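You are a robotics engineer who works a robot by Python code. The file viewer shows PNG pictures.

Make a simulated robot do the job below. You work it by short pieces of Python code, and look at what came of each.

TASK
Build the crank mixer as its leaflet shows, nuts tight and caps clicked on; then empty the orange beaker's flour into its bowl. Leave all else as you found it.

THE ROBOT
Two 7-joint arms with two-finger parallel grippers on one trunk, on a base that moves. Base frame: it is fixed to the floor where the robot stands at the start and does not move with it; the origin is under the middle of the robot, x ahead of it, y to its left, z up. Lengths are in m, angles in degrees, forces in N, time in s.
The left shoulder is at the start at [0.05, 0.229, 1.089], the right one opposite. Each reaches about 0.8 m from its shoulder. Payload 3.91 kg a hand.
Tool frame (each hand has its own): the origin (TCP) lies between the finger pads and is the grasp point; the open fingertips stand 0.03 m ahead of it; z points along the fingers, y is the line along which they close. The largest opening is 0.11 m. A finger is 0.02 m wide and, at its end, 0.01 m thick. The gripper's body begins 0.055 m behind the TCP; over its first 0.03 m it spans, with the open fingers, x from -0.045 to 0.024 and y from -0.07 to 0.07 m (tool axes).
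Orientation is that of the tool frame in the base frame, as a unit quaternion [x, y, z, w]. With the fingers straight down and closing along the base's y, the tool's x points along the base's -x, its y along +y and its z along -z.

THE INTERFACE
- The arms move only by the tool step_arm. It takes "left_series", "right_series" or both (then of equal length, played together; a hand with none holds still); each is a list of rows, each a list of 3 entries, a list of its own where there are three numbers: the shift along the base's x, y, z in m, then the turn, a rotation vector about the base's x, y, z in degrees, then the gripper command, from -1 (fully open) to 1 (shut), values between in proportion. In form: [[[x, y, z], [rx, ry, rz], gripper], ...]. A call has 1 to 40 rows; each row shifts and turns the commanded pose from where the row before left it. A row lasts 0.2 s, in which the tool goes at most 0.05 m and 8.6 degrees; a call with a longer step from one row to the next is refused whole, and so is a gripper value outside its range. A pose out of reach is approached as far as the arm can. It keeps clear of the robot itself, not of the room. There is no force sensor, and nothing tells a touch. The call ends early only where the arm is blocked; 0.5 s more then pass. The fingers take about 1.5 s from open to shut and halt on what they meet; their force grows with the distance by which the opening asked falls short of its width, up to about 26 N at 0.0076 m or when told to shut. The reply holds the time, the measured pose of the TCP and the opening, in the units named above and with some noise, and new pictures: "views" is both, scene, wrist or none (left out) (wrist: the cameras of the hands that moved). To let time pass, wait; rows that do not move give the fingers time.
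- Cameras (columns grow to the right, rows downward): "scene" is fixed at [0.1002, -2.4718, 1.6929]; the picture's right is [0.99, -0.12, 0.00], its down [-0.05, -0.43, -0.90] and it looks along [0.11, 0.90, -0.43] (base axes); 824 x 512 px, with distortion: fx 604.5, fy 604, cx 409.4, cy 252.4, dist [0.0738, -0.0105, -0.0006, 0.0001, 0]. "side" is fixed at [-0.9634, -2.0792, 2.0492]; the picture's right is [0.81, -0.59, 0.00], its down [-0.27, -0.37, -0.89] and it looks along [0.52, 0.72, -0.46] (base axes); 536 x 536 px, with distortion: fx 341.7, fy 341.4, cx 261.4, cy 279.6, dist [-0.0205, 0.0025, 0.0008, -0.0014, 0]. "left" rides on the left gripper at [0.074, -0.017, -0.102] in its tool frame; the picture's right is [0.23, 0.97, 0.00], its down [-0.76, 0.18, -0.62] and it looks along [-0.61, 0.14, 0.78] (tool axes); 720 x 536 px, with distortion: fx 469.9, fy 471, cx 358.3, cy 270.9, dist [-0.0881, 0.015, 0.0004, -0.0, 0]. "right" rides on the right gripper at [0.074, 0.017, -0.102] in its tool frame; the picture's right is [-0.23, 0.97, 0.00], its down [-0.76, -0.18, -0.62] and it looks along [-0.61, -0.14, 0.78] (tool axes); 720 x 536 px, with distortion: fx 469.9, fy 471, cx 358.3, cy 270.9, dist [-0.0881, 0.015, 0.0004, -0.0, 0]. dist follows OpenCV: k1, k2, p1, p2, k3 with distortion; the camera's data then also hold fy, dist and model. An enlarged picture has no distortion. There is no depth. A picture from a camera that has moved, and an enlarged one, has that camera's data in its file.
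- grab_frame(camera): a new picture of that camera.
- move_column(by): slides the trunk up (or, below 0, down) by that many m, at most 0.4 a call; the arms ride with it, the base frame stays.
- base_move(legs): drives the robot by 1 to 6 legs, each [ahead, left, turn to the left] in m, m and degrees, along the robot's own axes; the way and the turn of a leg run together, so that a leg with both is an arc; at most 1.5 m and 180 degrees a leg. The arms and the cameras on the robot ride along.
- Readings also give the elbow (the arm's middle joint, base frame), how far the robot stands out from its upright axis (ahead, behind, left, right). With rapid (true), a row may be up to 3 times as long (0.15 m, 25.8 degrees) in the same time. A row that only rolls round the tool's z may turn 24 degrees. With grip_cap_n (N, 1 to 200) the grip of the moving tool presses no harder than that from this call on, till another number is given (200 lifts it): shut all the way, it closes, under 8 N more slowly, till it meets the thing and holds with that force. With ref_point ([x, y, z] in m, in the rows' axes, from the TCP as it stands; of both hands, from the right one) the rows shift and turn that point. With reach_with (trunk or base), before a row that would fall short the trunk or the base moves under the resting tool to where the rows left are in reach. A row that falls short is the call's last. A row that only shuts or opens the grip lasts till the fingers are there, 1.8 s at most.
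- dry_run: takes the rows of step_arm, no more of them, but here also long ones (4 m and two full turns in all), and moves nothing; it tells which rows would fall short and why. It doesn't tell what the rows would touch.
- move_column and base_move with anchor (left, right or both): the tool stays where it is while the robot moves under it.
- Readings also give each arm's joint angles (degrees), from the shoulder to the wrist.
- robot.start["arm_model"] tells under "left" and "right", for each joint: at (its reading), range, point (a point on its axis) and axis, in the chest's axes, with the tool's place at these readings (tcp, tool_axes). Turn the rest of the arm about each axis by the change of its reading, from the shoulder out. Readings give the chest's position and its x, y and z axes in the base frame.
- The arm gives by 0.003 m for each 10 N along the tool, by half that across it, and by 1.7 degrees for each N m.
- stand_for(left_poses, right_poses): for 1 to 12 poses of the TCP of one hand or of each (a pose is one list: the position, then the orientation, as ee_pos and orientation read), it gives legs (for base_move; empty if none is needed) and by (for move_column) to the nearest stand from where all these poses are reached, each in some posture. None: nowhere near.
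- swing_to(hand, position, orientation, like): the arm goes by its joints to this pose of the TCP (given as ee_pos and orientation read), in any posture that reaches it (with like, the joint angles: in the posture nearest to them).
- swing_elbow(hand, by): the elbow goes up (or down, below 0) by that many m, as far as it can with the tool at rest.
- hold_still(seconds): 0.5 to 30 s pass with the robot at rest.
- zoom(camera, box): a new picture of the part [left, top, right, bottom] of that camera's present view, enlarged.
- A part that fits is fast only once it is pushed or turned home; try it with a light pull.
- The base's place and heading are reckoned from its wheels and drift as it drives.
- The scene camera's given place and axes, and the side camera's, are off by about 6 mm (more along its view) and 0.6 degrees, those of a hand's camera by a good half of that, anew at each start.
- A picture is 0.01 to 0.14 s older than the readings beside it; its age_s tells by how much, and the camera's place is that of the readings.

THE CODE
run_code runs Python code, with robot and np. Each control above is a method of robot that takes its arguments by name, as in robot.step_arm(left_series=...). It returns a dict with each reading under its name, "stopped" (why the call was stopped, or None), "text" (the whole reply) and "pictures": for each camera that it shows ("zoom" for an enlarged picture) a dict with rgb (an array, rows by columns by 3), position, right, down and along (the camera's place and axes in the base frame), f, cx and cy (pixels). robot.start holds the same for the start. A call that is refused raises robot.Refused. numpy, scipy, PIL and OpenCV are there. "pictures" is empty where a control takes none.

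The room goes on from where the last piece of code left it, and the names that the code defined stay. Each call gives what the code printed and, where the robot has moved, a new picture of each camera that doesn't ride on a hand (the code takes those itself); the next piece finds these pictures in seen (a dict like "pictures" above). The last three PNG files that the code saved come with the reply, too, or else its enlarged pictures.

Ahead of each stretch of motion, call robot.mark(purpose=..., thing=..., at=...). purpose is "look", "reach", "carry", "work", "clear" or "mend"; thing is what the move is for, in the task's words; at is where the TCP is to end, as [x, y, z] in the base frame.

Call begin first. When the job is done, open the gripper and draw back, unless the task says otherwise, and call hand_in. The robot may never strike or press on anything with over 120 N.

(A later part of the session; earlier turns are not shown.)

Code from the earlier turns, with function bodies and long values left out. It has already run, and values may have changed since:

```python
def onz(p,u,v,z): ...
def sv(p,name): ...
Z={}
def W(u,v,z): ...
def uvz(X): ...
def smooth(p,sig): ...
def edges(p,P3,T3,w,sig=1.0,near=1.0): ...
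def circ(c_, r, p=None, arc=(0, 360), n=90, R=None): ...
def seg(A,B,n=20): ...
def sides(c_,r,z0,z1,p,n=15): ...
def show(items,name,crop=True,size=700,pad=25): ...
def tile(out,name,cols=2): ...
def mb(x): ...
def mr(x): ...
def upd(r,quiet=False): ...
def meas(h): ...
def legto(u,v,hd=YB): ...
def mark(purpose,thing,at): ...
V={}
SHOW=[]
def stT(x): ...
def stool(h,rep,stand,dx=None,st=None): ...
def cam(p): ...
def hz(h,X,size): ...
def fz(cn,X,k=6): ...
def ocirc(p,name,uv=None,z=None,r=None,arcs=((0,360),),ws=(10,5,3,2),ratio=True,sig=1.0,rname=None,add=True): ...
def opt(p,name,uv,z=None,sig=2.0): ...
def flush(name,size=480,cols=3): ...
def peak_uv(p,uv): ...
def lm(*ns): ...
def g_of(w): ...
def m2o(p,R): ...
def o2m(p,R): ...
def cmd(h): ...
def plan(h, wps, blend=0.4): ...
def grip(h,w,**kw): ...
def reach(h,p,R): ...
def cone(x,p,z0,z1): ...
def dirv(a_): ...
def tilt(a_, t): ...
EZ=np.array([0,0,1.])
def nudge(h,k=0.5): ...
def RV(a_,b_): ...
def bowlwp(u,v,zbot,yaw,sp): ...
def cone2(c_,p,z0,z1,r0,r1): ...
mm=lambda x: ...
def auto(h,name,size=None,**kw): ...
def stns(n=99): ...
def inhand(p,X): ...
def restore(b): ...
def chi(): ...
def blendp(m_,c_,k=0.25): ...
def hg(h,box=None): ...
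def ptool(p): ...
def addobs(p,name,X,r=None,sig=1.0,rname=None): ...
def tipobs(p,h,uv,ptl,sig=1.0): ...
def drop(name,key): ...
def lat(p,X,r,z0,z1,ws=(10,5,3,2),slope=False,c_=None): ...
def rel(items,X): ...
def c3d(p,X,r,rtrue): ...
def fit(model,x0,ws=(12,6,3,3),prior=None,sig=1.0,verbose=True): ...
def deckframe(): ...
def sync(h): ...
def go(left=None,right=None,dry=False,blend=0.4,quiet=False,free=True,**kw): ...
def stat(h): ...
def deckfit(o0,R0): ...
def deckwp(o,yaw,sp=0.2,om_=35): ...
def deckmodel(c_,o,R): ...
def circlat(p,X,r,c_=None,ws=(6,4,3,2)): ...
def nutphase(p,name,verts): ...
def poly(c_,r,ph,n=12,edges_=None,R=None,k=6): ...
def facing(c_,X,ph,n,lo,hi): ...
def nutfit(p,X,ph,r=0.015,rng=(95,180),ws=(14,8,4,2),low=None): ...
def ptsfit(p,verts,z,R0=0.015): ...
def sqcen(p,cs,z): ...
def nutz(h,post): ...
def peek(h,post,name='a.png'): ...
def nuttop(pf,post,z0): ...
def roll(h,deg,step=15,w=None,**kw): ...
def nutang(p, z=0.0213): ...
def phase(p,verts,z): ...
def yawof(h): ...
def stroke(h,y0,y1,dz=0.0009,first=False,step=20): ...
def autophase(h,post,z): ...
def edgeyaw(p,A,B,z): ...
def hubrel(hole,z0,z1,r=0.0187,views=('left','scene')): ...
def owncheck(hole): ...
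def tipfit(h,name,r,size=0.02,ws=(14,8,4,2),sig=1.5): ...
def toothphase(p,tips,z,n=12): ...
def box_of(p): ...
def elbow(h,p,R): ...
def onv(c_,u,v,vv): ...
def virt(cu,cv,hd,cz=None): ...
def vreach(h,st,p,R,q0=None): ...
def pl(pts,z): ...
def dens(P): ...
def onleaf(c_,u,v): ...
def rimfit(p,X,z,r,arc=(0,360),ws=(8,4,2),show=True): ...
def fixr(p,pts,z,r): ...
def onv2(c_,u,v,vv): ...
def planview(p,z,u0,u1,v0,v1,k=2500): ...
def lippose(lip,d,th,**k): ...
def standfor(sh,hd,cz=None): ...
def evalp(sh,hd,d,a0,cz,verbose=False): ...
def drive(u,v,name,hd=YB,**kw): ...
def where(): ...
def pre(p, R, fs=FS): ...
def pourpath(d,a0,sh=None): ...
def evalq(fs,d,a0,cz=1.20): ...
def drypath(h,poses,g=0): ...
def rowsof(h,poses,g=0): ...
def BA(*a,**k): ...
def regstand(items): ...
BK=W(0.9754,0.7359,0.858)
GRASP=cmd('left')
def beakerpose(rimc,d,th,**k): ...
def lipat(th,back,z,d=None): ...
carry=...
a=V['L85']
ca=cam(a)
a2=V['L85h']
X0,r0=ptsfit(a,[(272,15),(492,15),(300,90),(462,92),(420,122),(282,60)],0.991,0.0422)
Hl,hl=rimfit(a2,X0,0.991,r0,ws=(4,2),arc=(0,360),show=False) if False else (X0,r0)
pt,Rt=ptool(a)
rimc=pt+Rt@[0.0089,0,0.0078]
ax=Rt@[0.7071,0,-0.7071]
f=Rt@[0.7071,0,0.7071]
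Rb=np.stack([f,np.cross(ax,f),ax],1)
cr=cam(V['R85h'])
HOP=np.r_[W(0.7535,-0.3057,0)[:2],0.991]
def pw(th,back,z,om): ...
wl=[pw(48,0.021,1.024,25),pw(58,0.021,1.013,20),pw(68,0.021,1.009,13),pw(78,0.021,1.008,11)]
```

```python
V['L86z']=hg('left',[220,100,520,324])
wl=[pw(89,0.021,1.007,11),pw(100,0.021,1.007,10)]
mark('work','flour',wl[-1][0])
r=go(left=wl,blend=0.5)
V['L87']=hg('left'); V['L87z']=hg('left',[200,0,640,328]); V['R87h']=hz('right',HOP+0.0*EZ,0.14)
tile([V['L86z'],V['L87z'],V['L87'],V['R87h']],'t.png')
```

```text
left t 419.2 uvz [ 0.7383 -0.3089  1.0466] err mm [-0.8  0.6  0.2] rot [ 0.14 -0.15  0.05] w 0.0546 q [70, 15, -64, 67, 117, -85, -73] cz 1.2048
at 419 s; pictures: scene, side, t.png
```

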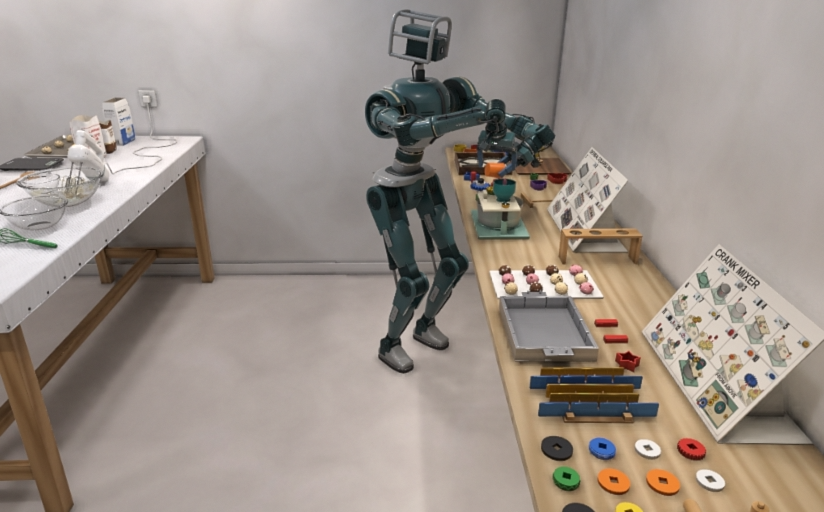

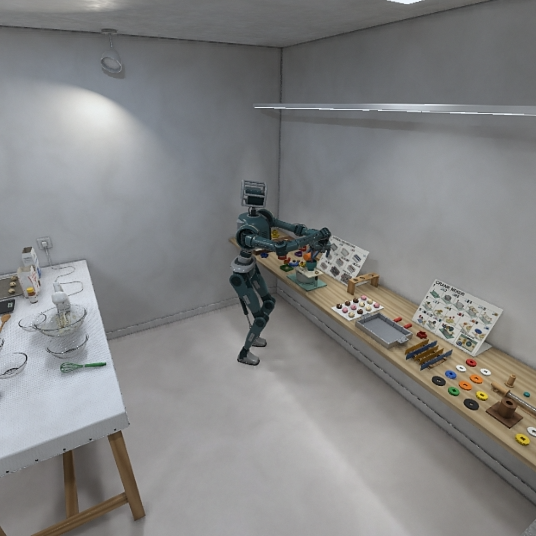

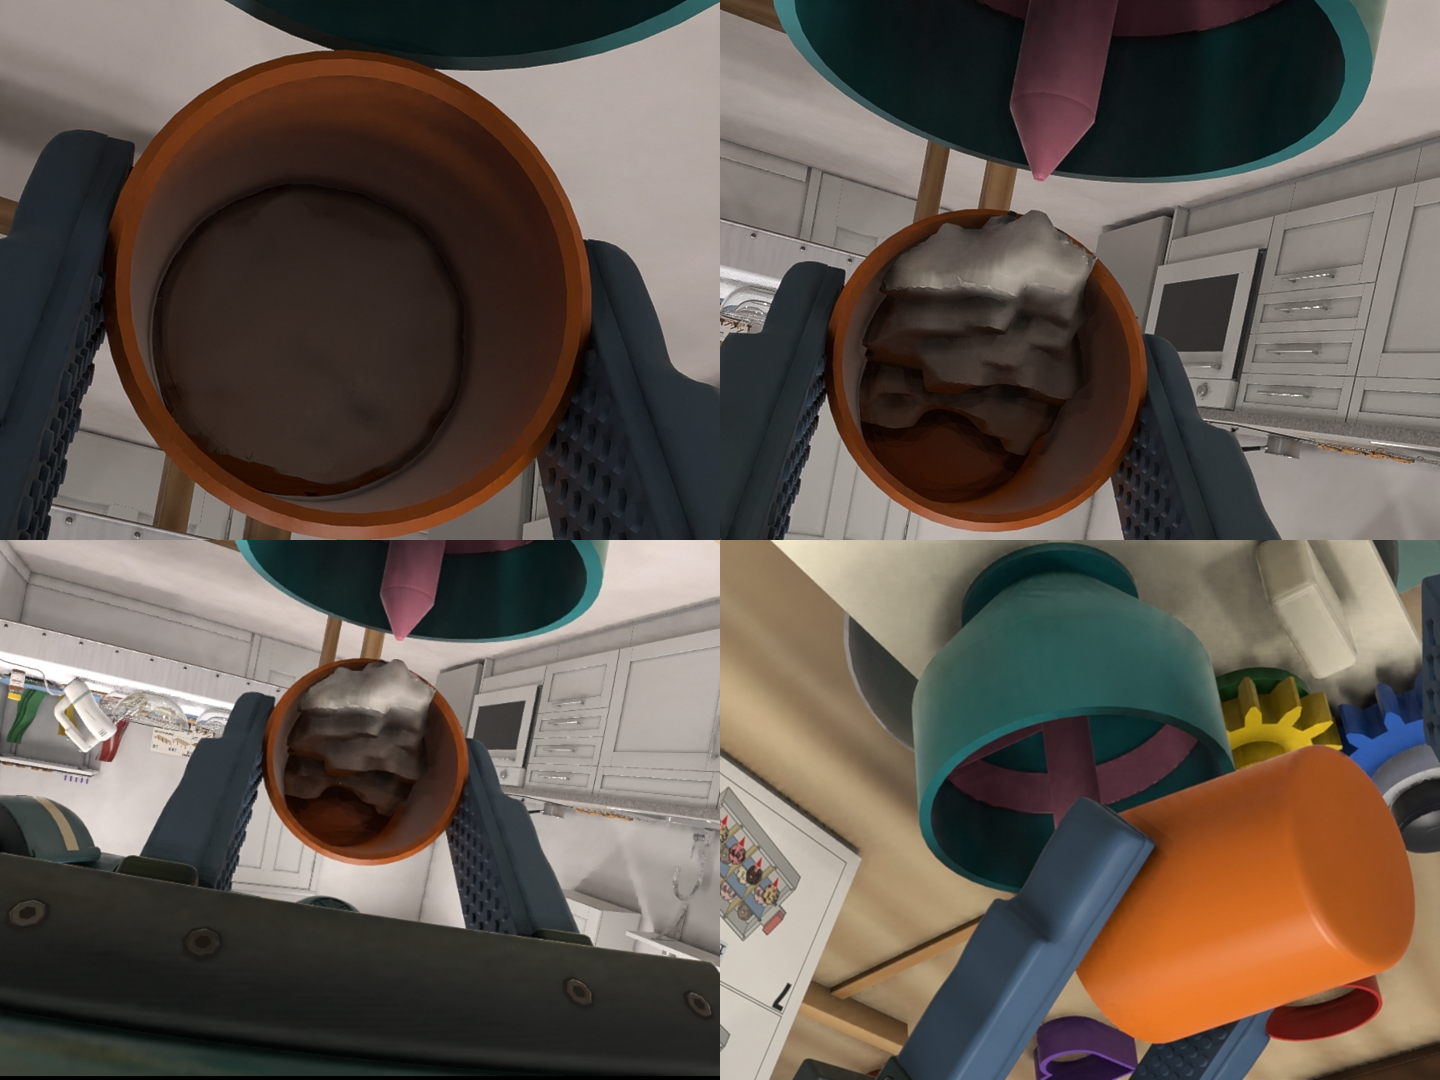

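```python
wl=[pw(107,0.021,1.005,5),pw(114,0.021,1.005,5)]
mark('work','flour',wl[-1][0])
r=go(left=wl,blend=0.4)
V['L88z']=hg('left',[200,0,640,328]); V['R88h']=hz('right',HOP-0.015*EZ,0.16); Z['p3']=fz('side',HOP-0.08*EZ,6); Z['p4']=fz('scene',HOP-0.08*EZ,6)
tile([V['L88z'],V['R88h'],Z['p3'],Z['p4']],'t.png')
```

```text
left t 423.0 uvz [ 0.7474 -0.3064  1.0419] err mm [-0.7  0.7  0.2] rot [ 0.22 -0.03  0.06] w 0.0546 q [64, 14, -58, 61, 124, -87, -81] cz 1.2048
at 424 s; pictures: scene, side, t.png
```

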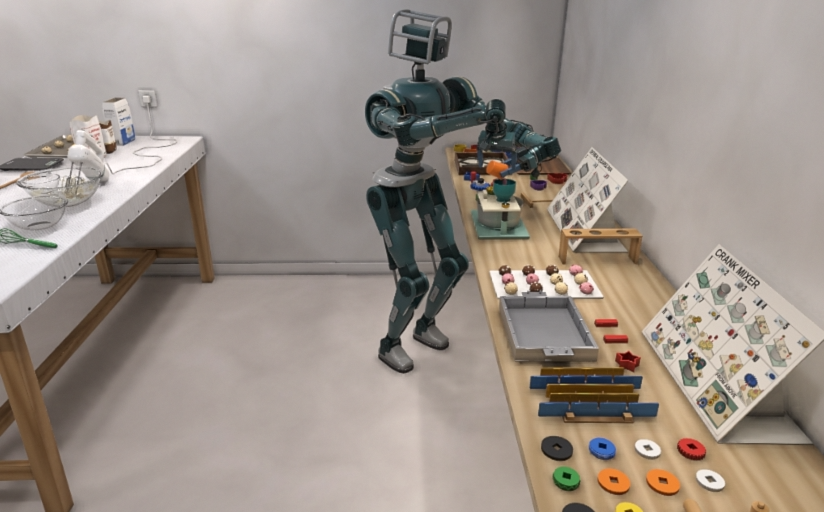

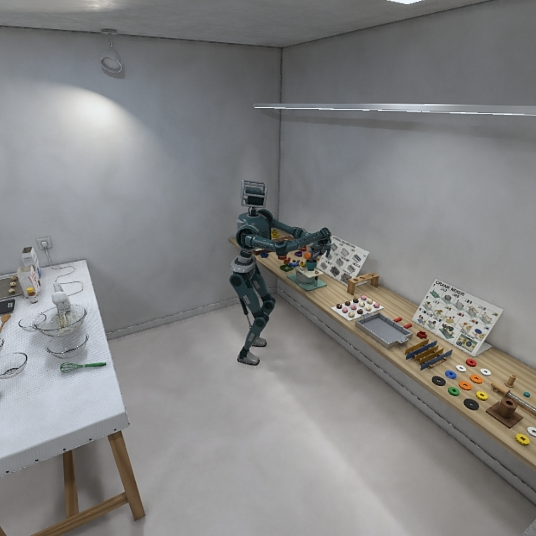

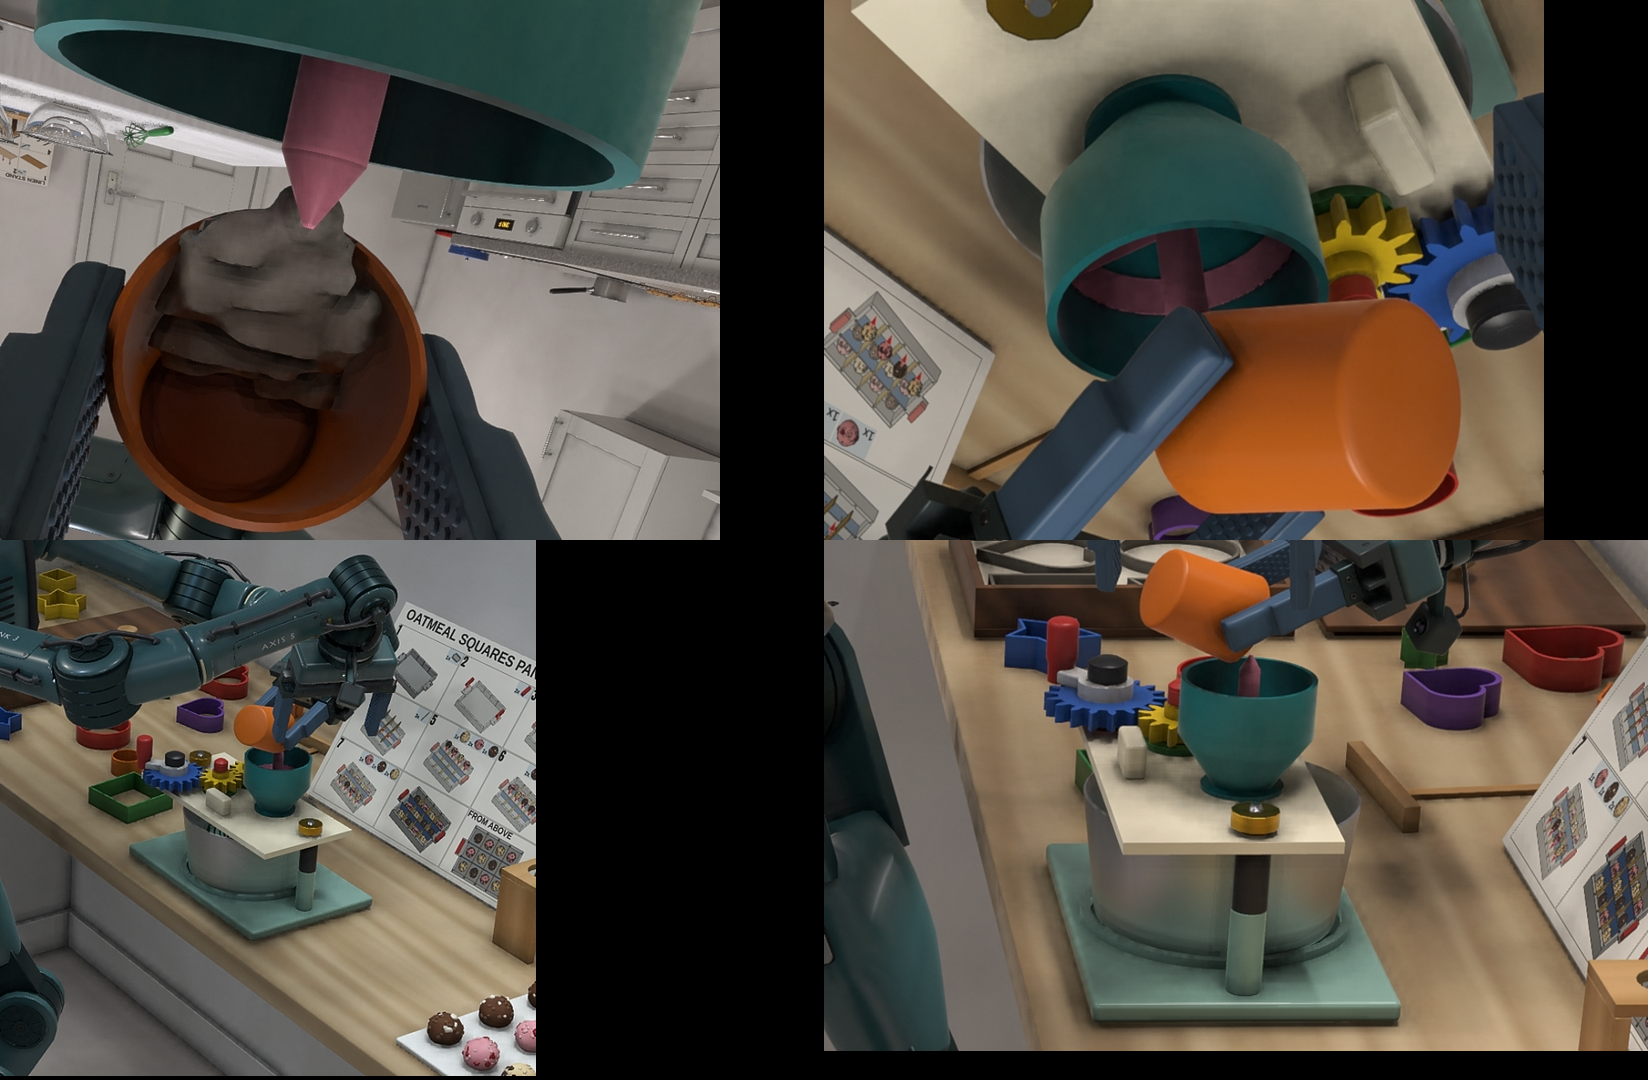

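```python
wl=[pw(122,0.021,1.005,5),pw(130,0.0215,1.006,5)]
mark('work','flour',wl[-1][0])
r=go(left=wl,blend=0.4)
V['L89z']=hg('left',[180,20,620,348]); V['R89h']=hz('right',HOP-0.015*EZ,0.16); Z['p5']=fz('side',HOP-0.08*EZ,6); Z['p6']=fz('scene',HOP-0.06*EZ,6)
tile([V['L89z'],V['R89h'],Z['p5'],Z['p6']],'t.png')
```

```text
left t 427.8 uvz [ 0.757  -0.303   1.0375] err mm [0.2 1.8 0.4] rot [ 0.22 -0.13  0.2 ] w 0.0546 q [59, 11, -52, 52, 132, -92, -88] cz 1.2048
at 428 s; pictures: scene, side, t.png
```

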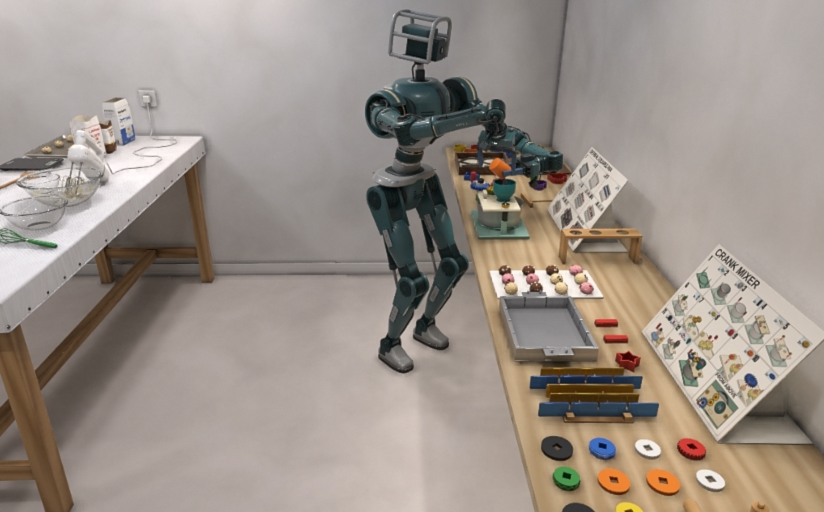

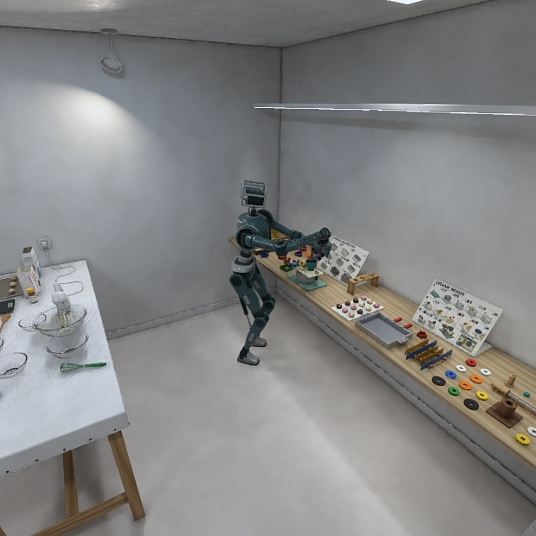

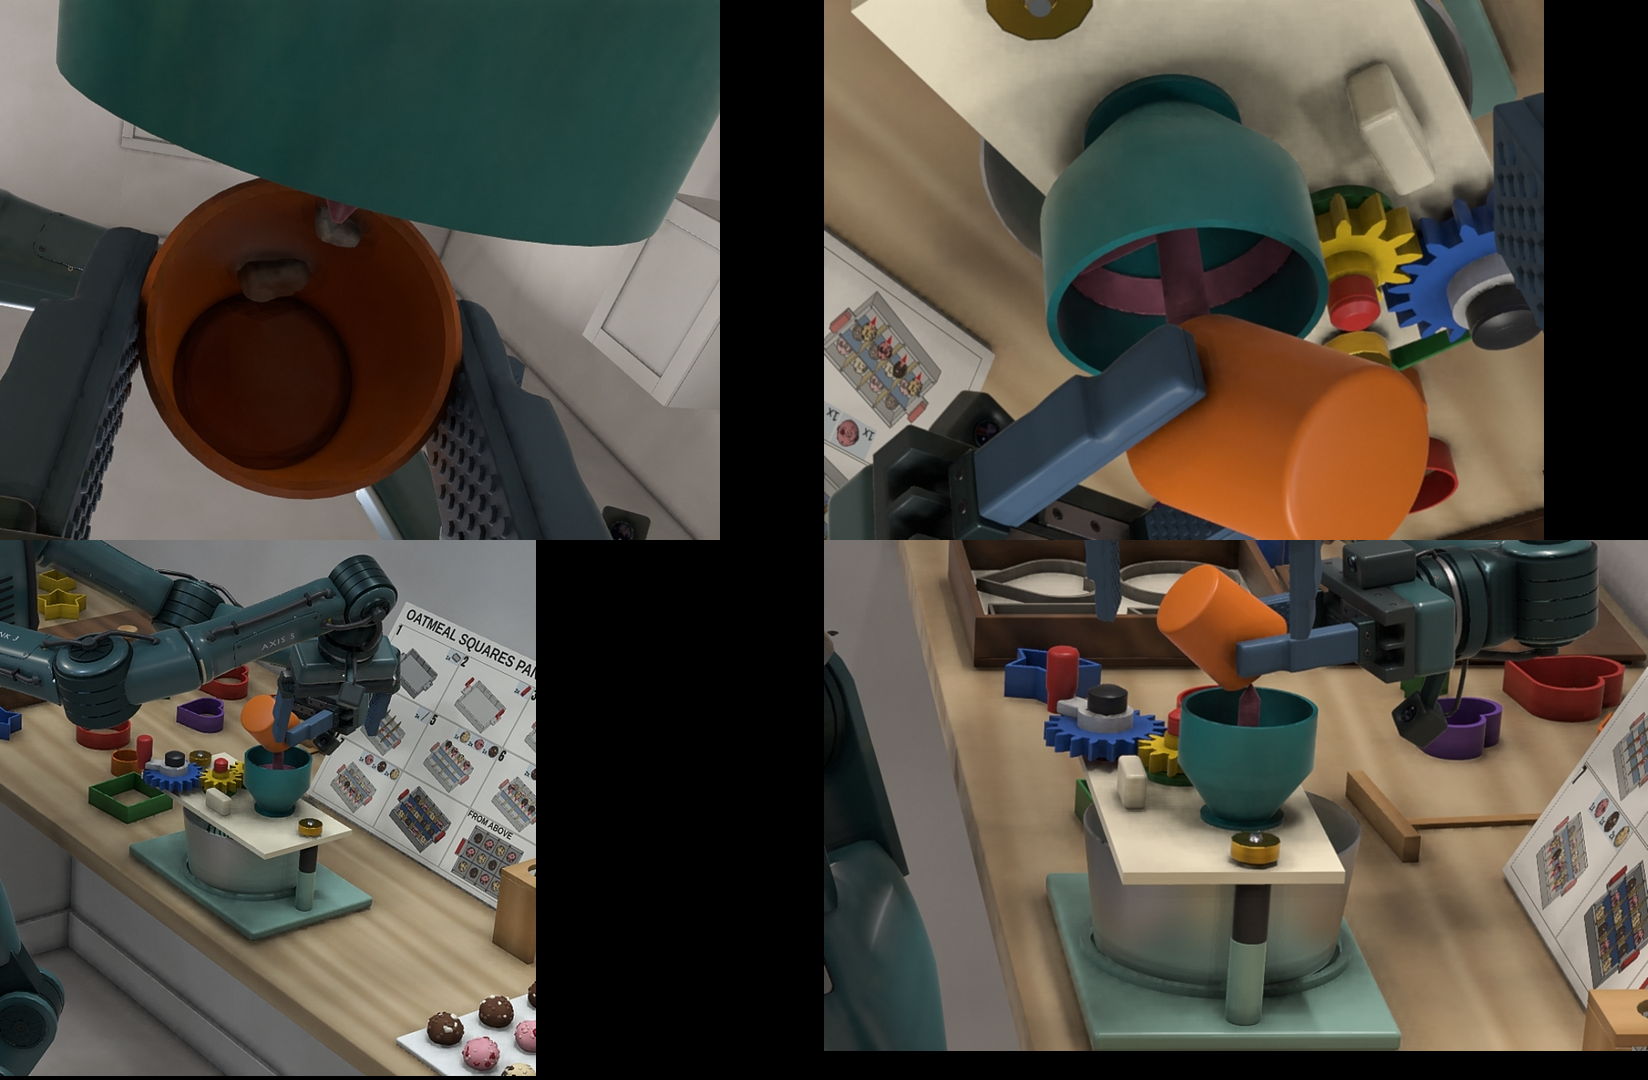

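```python
wl=[pw(138,0.0215,1.008,12),pw(146,0.022,1.011,12)]
drypath('left',[w[:2] for w in wl],1)
mark('work','flour',wl[-1][0])
r=go(left=wl,blend=0.3)
upd(robot.hold_still(seconds=0.8))
V['L90z']=hg('left',[180,20,620,348]); V['R90h']=hz('right',HOP-0.015*EZ,0.16); Z['p7']=fz('side',HOP-0.08*EZ,6); Z['p8']=fz('scene',HOP-0.06*EZ,6)
tile([V['L90z'],V['R90h'],Z['p7'],Z['p8']],'t.png')
```

```text
every row is in reach
left t 430.0 uvz [ 0.764  -0.3019  1.0356] err mm [0.3 1.1 1.7] rot [ 0.1  -0.12  0.11] w 0.0546 q [55, 6, -46, 42, 140, -98, -93] cz 1.2048
at 431 s; pictures: scene, side, t.png
```

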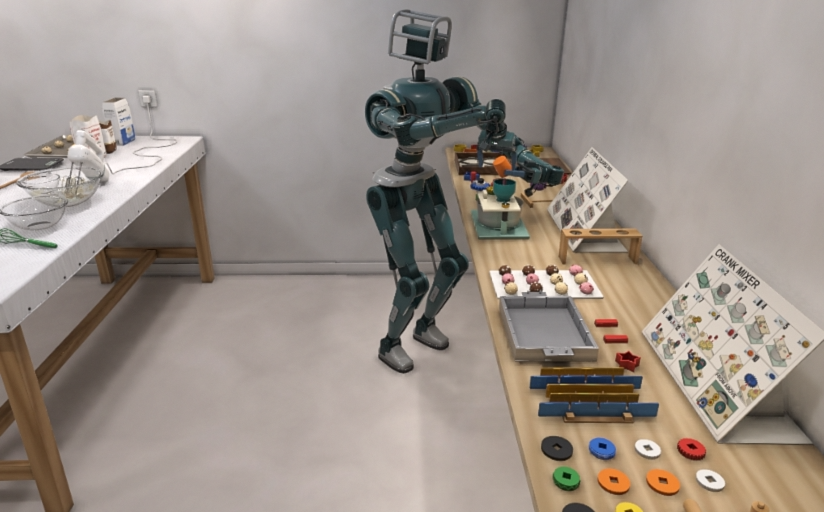

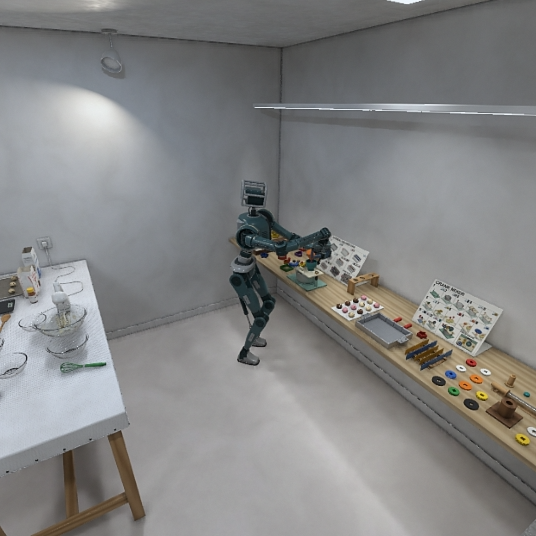

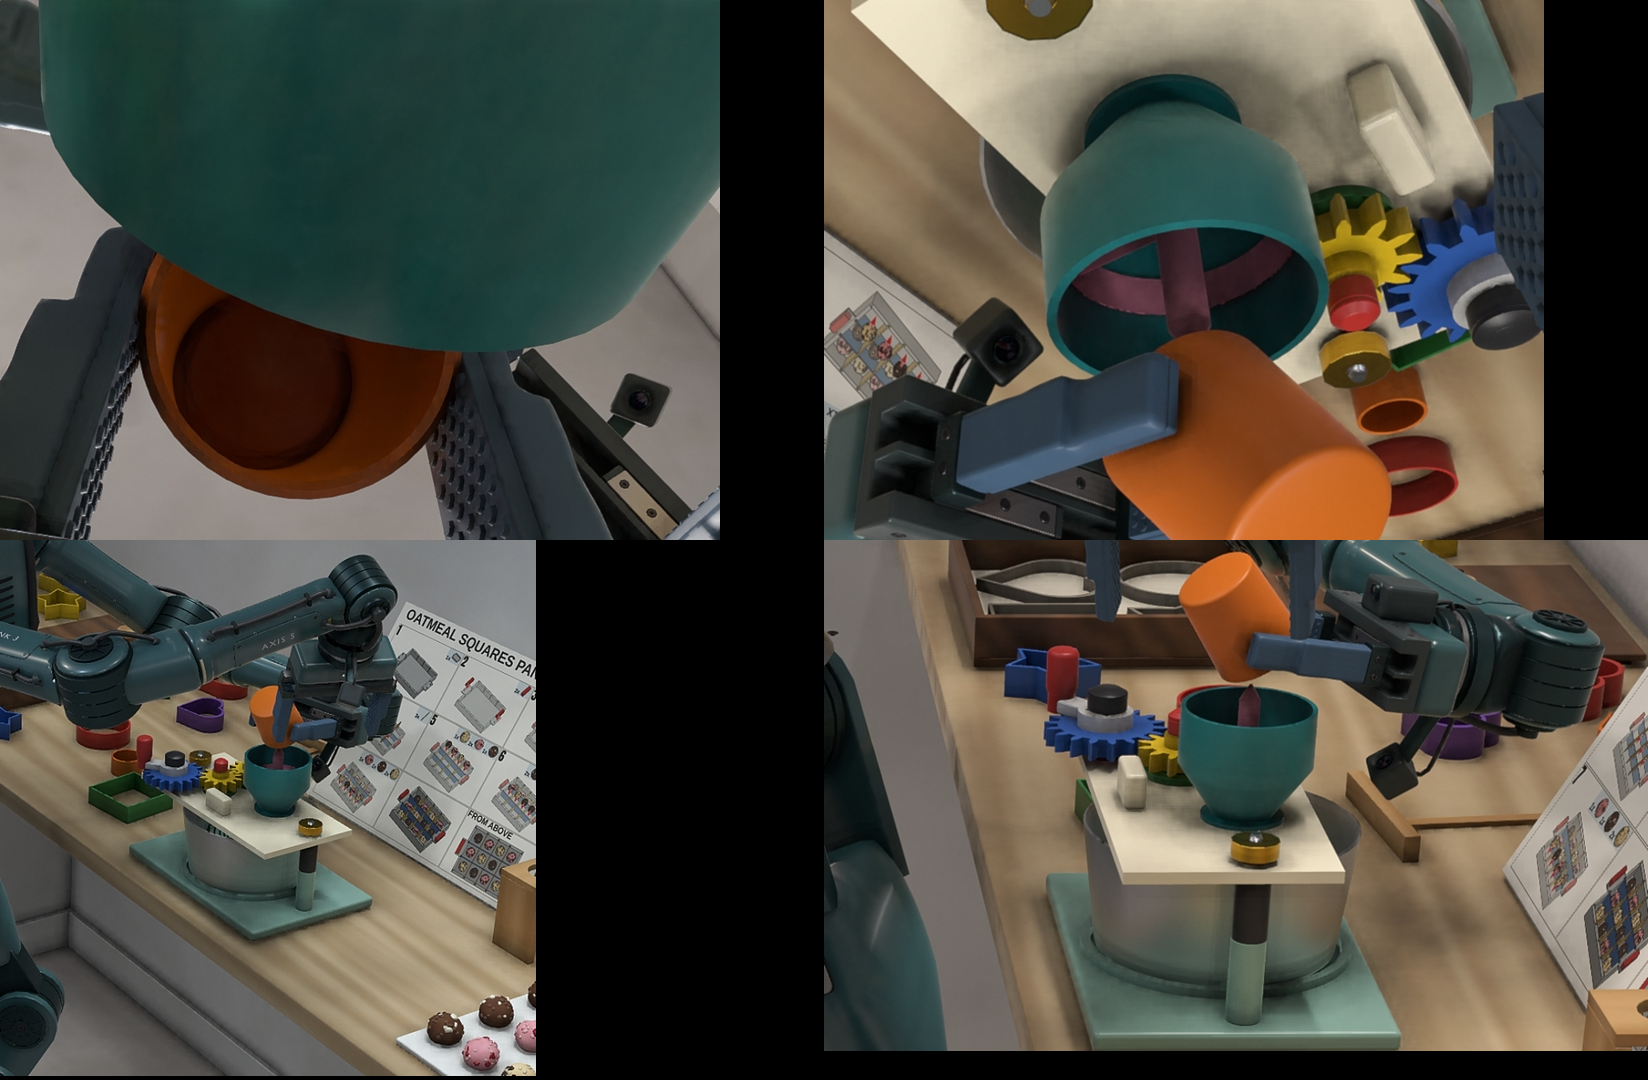

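```python
wl=[pw(134,0.022,1.012,25),pw(122,0.022,1.014,25)]
mark('work','flour',wl[-1][0])
r=go(left=wl,blend=0.3)
V['L91z']=hg('left',[180,20,620,348]); im=V['L91z']['rgb'].astype(float); sv(np.uint8(255*(im/255)**0.6),'t.png')
```

```text
left t 432.8 uvz [ 0.7532 -0.3043  1.0485] err mm [1.2 1.8 0.3] rot [-0.07  0.11  0.1 ] w 0.0546 q [62, 13, -55, 58, 129, -89, -83] cz 1.2046
at 433 s; pictures: scene, side, t.png
```

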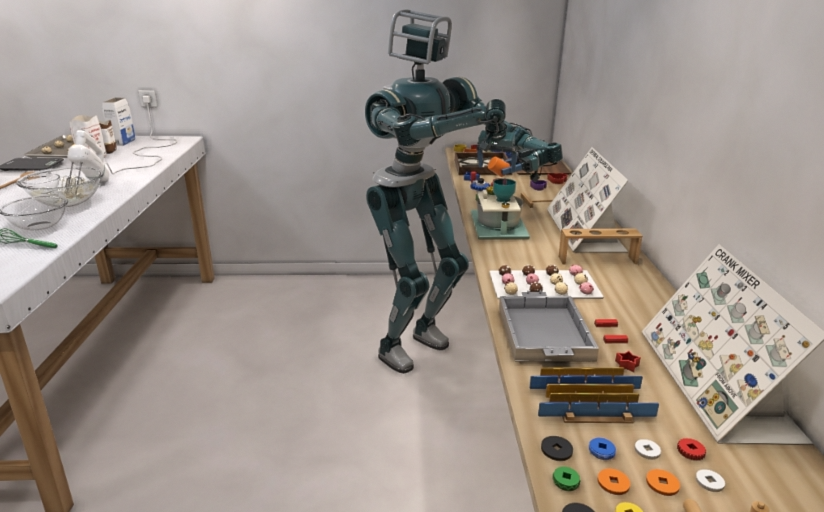

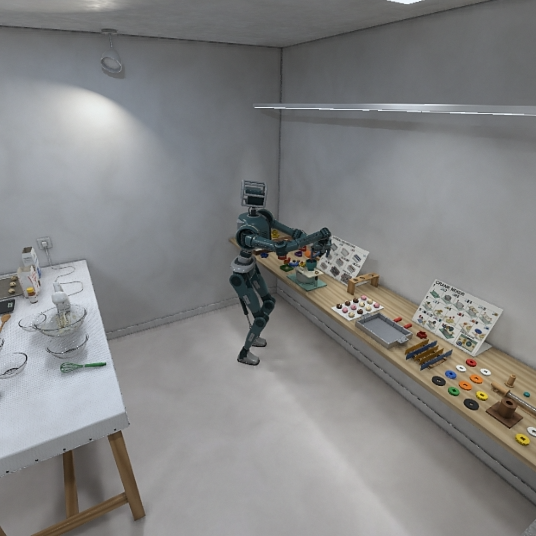

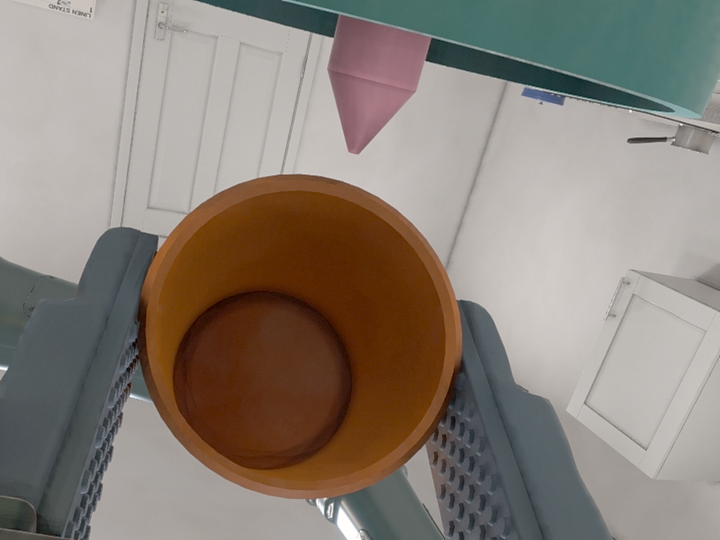

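```python
wl=[pw(100,0.022,1.018,40),pw(75,0.023,1.026,40),pw(52,0.025,1.046,40),pw(32,0.028,1.068,35)]
wl=[(w[0],w[1],None,0.12,w[4]) for w in wl]
mark('carry','orange beaker',wl[-1][0])
r=go(left=wl,blend=0.4)
V['L92']=hg('left'); V['L92h']=hg('left',[250,0,520,200]); V['R92h']=hz('right',HOP-0.015*EZ,0.12); V['R92']=hg('right')
tile([V['L92'],V['L92h'],V['R92h'],V['R92']],'t.png')
```

```text
left t 435.9 uvz [ 0.6938 -0.322   1.088 ] err mm [ 0.4 -0.3 -0.4] rot [-0.05 -0.07  0.18] w 0.0546 q [99, -7, -89, 70, 90, -102, -45] cz 1.2049
at 436 s; pictures: scene, side, t.png
```

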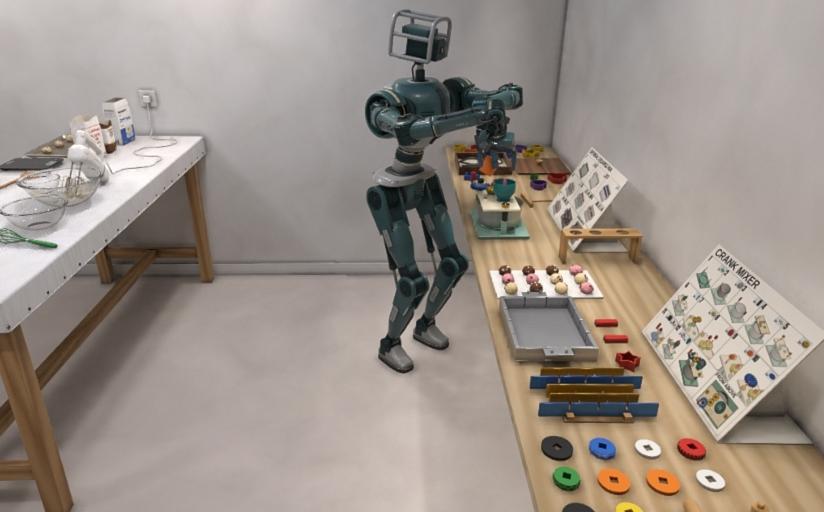

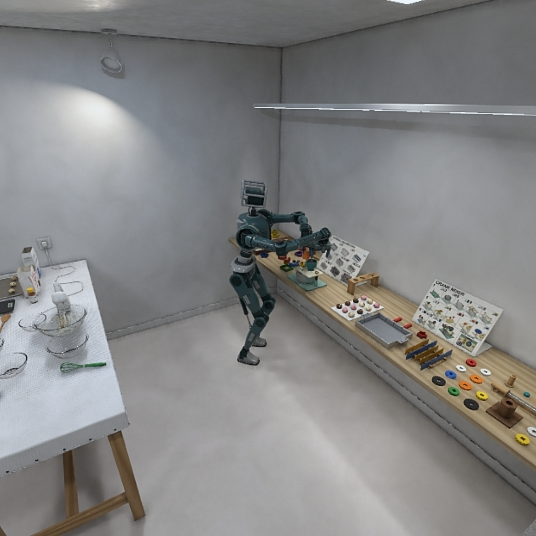

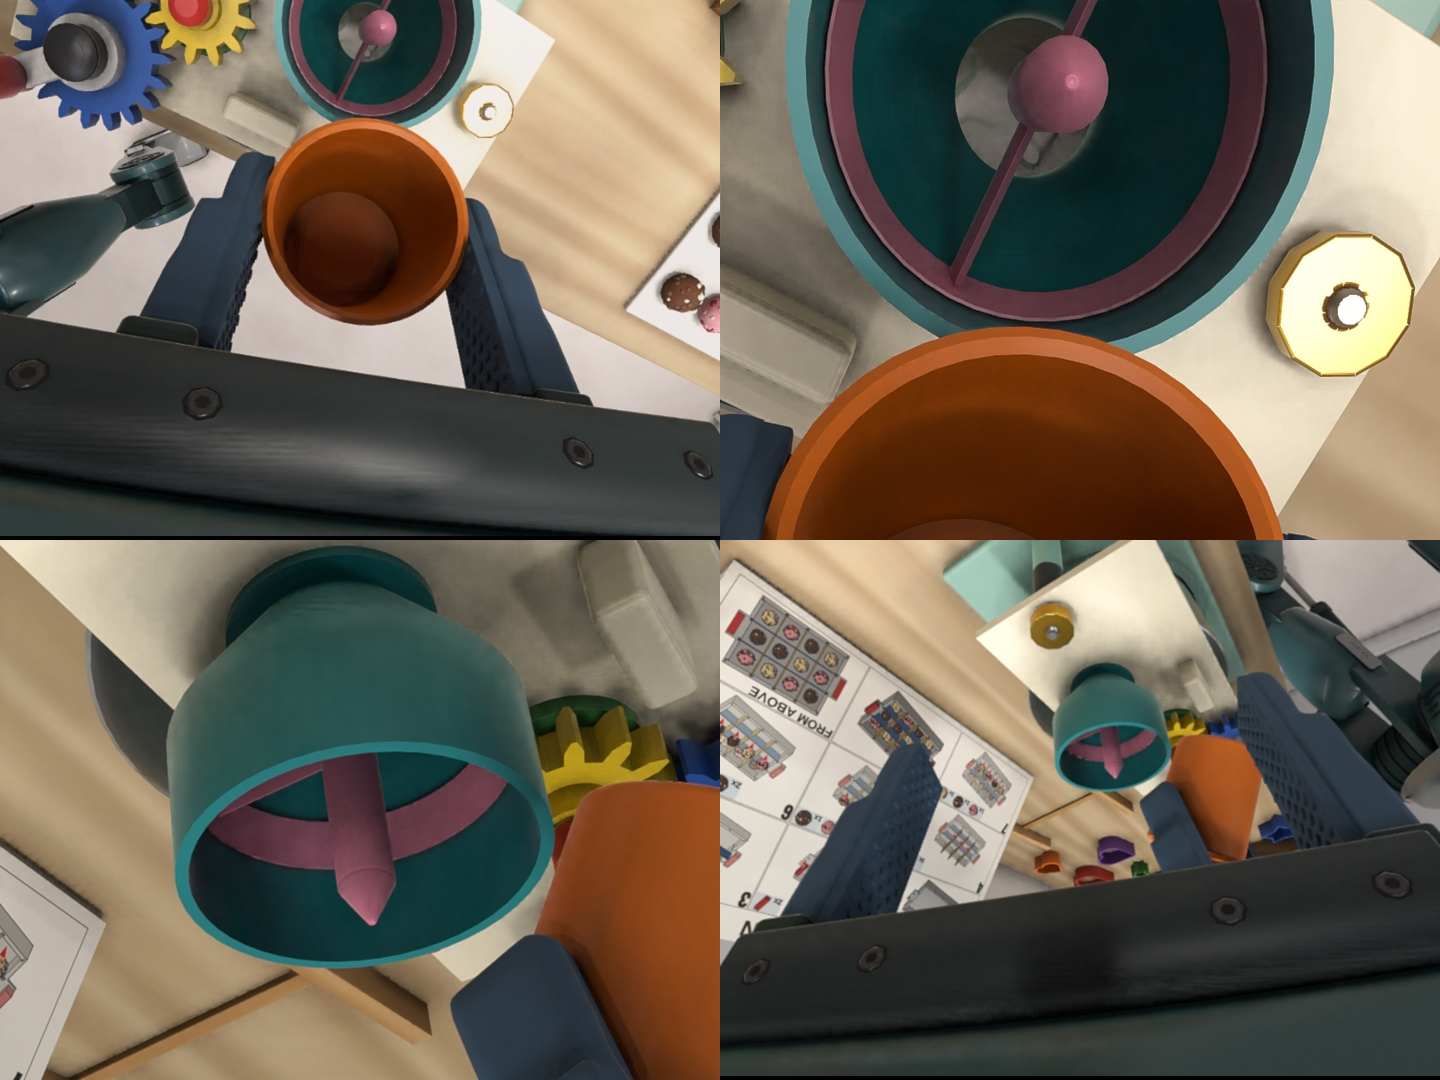

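```python
V['L92s']=hg('left',[315,0,415,74]); im=V['L92s']['rgb'].astype(float)
c_=cam(V['L92s'])
for z,r_ in ((0.9015,0.0155),(0.9225,0.0155)): SHOW.append((c_,circ(np.r_[HOP[:2],z],r_,n=40)))
flush('f.png',size=700)
Z['b1']=fz('side',W(0.75,-0.27,0.86),6); Z['b2']=fz('scene',W(0.75,-0.27,0.87),6)
tile([np.uint8(255*(im/255)**0.7),Z['b1'],Z['b2']],'t.png')
```

```text
at 436 s; pictures: f.png, t.png
```

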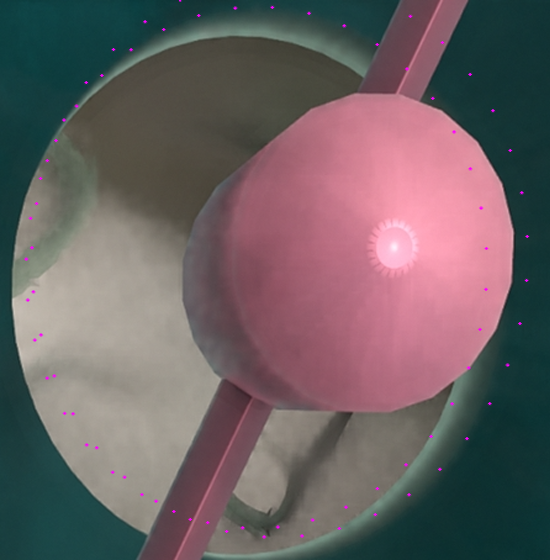

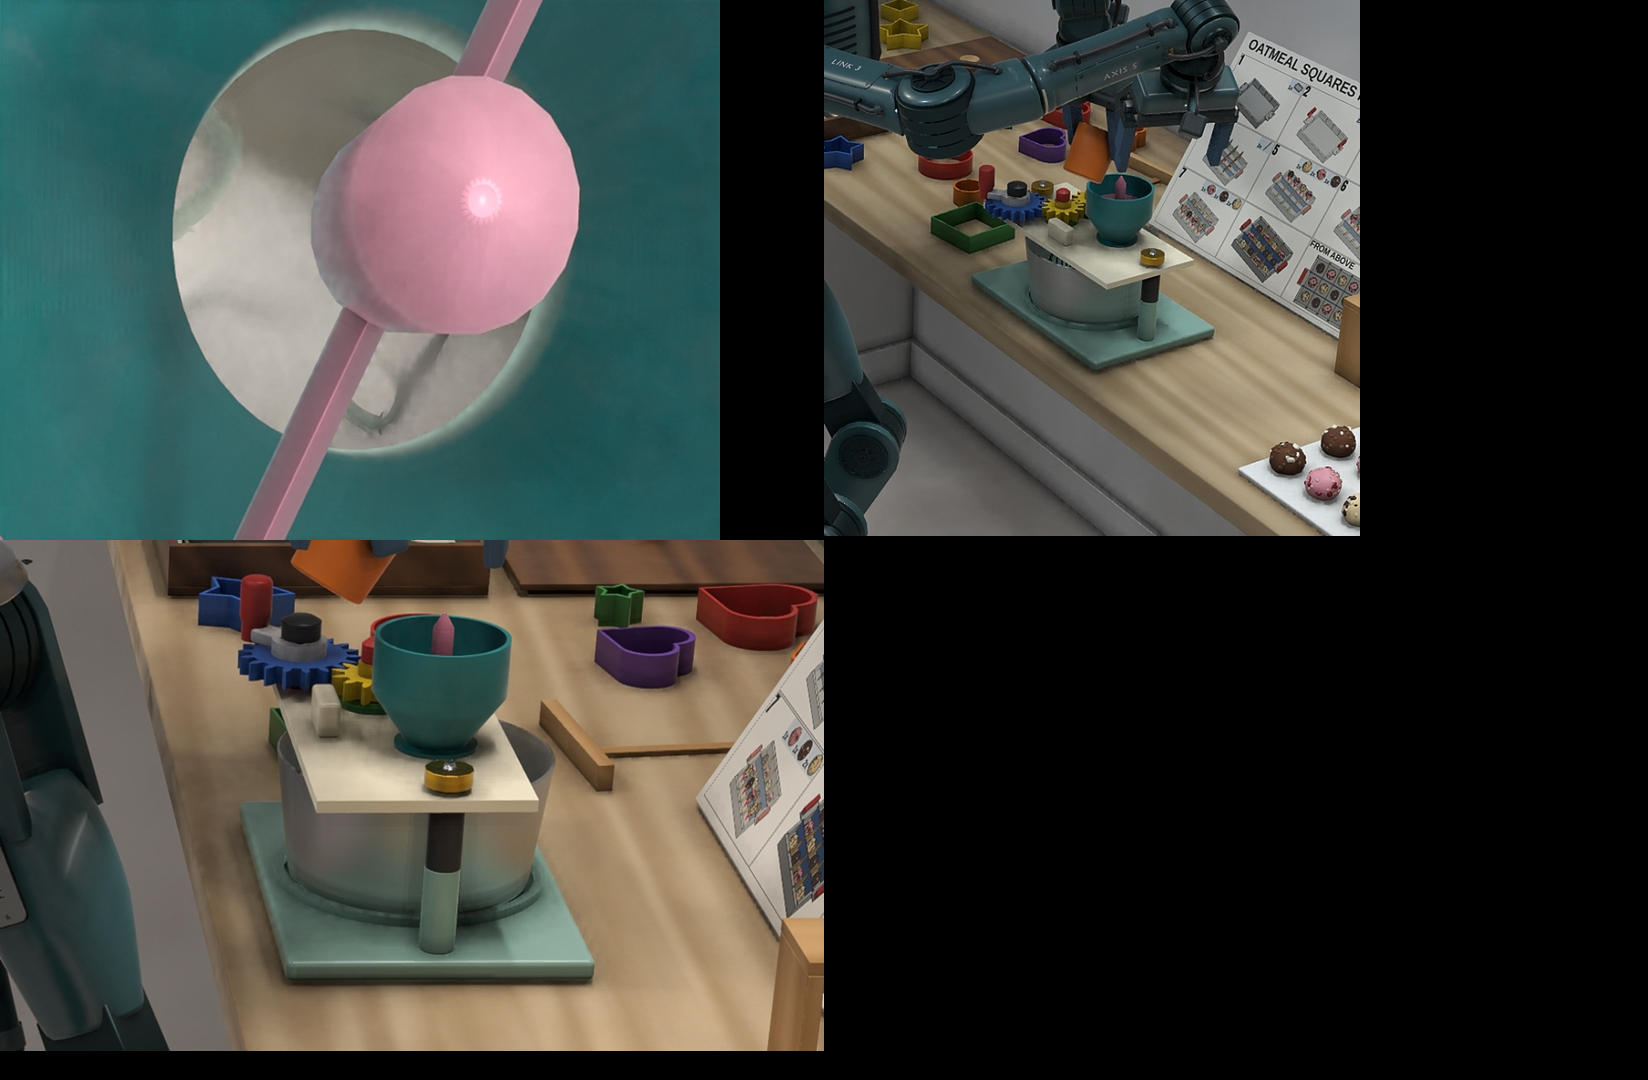

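```python
tg=GRASP[0]+0.035*EZ
mark('carry','orange beaker',GRASP[0])
wl=[(c[0],c[1],None,0.21) for c in carry[3::-1]]+[(GRASP[0]+0.10*EZ,GRASP[1],None,0.2),(tg,GRASP[1],None,0.10)]
r=go(left=wl,blend=0.6)
V['L93']=hg('left'); V['L93b']=hz('left',BK+0.02*EZ,0.085); V['R93']=hg('right')
tile([V['L82'],V['L93'],V['L93b'],V['R93']],'t.png')
```

```text
left t 443.4 uvz [0.9662 0.7259 0.8921] err mm [-1.2 -0.4 -2.1] rot [-0.14  0.15 -0.03] w 0.0546 q [120, 137, -112, 62, 39, -44, -132] cz 1.2027
at 443 s; pictures: scene, side, t.png
```

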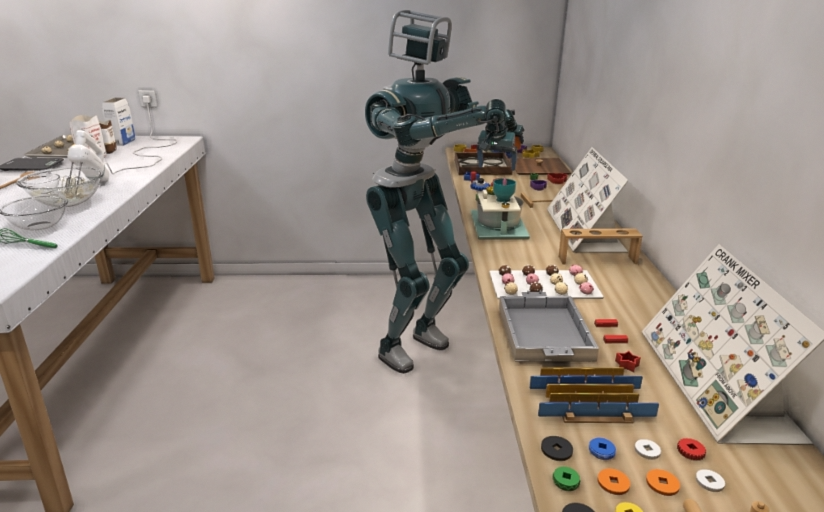

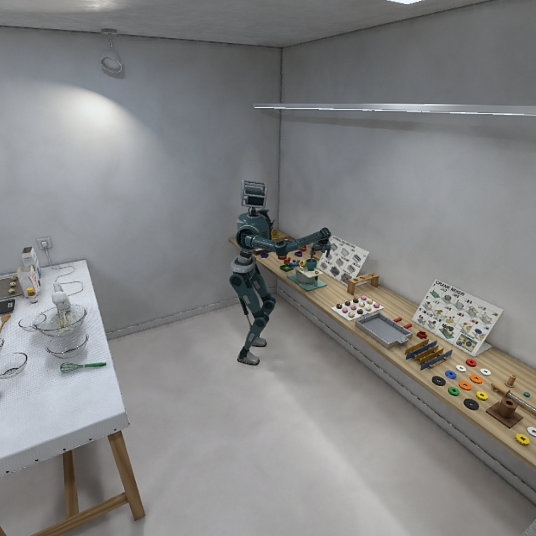

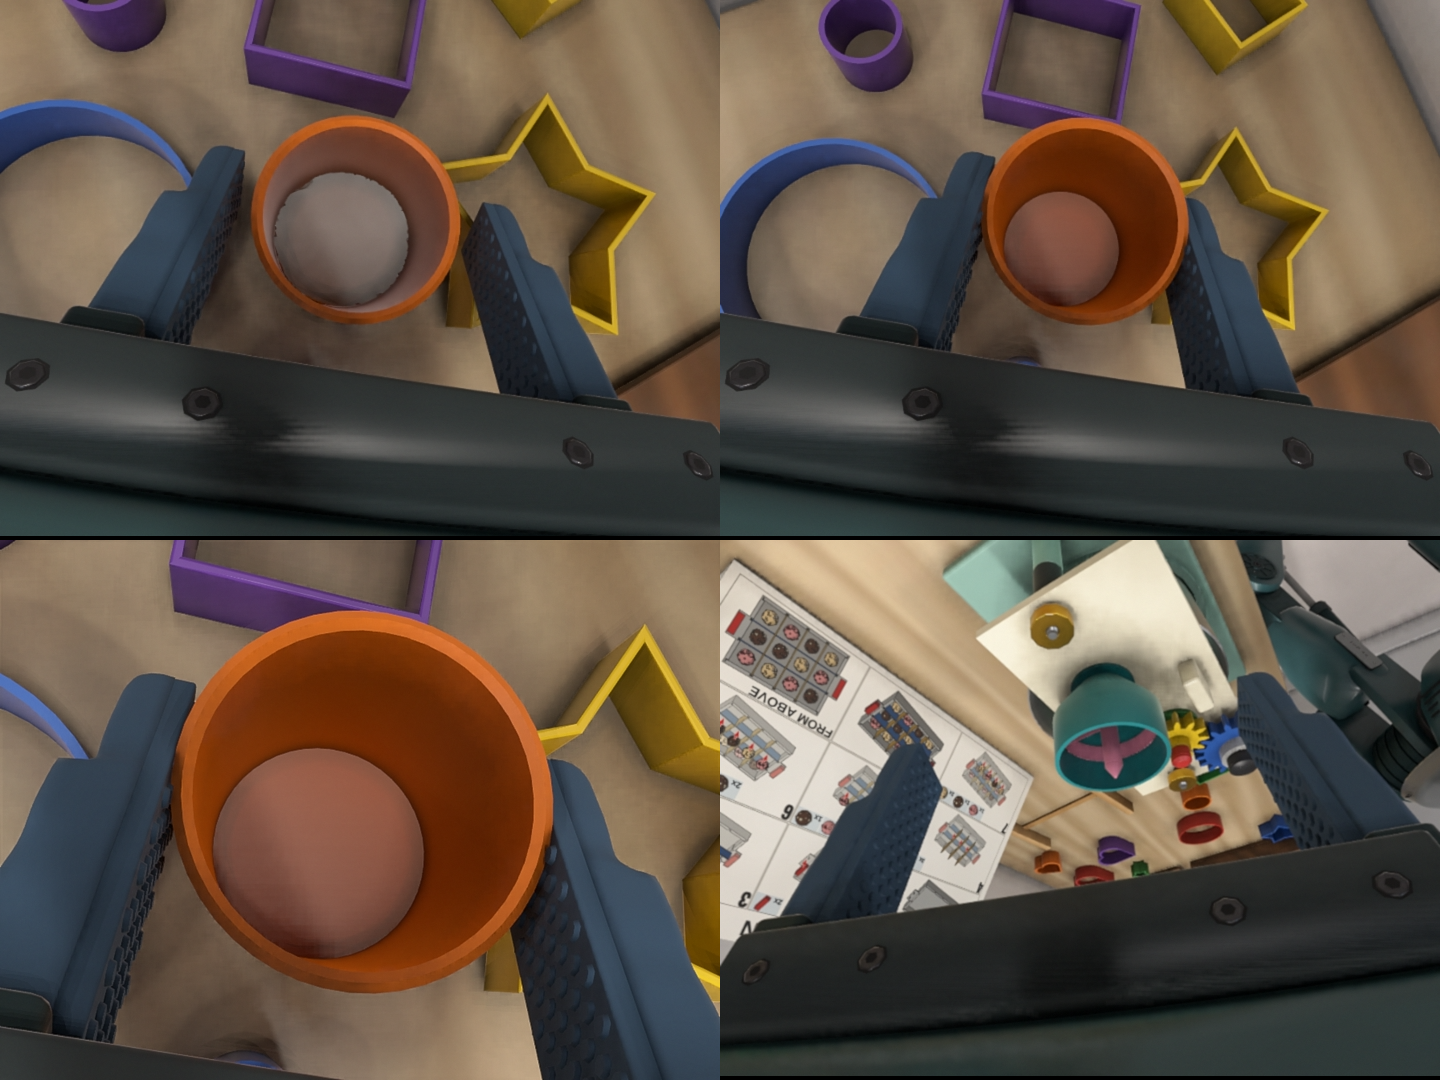

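```python
d=onz(cam(V['L93']),516,129,0.825)-onz(cam(V['L82']),547,96,0.825); print(uvz(d)*1000)
assert np.linalg.norm(d[:2])<0.004
mark('carry','orange beaker',GRASP[0])
r=go(left=[(GRASP[0]+0.008*EZ,None,None,0.05),(GRASP[0]-0.0003*EZ,None,None,0.02)],blend=0.3,free=False)
V['L94b']=hz('left',BK-0.012*EZ,0.085); tile([V['L83b'],V['L94b']],'t.png')
```

```text
[ 2.1148 -0.0563  0.    ]
left t 444.9 uvz [0.9662 0.7257 0.8588] err mm [-1.2 -0.6 -0.1] rot [-0.01  0.13 -0.09] w 0.0546 q [125, 137, -116, 58, 36, -40, -132] cz 1.203
at 445 s; pictures: scene, side, t.png
```

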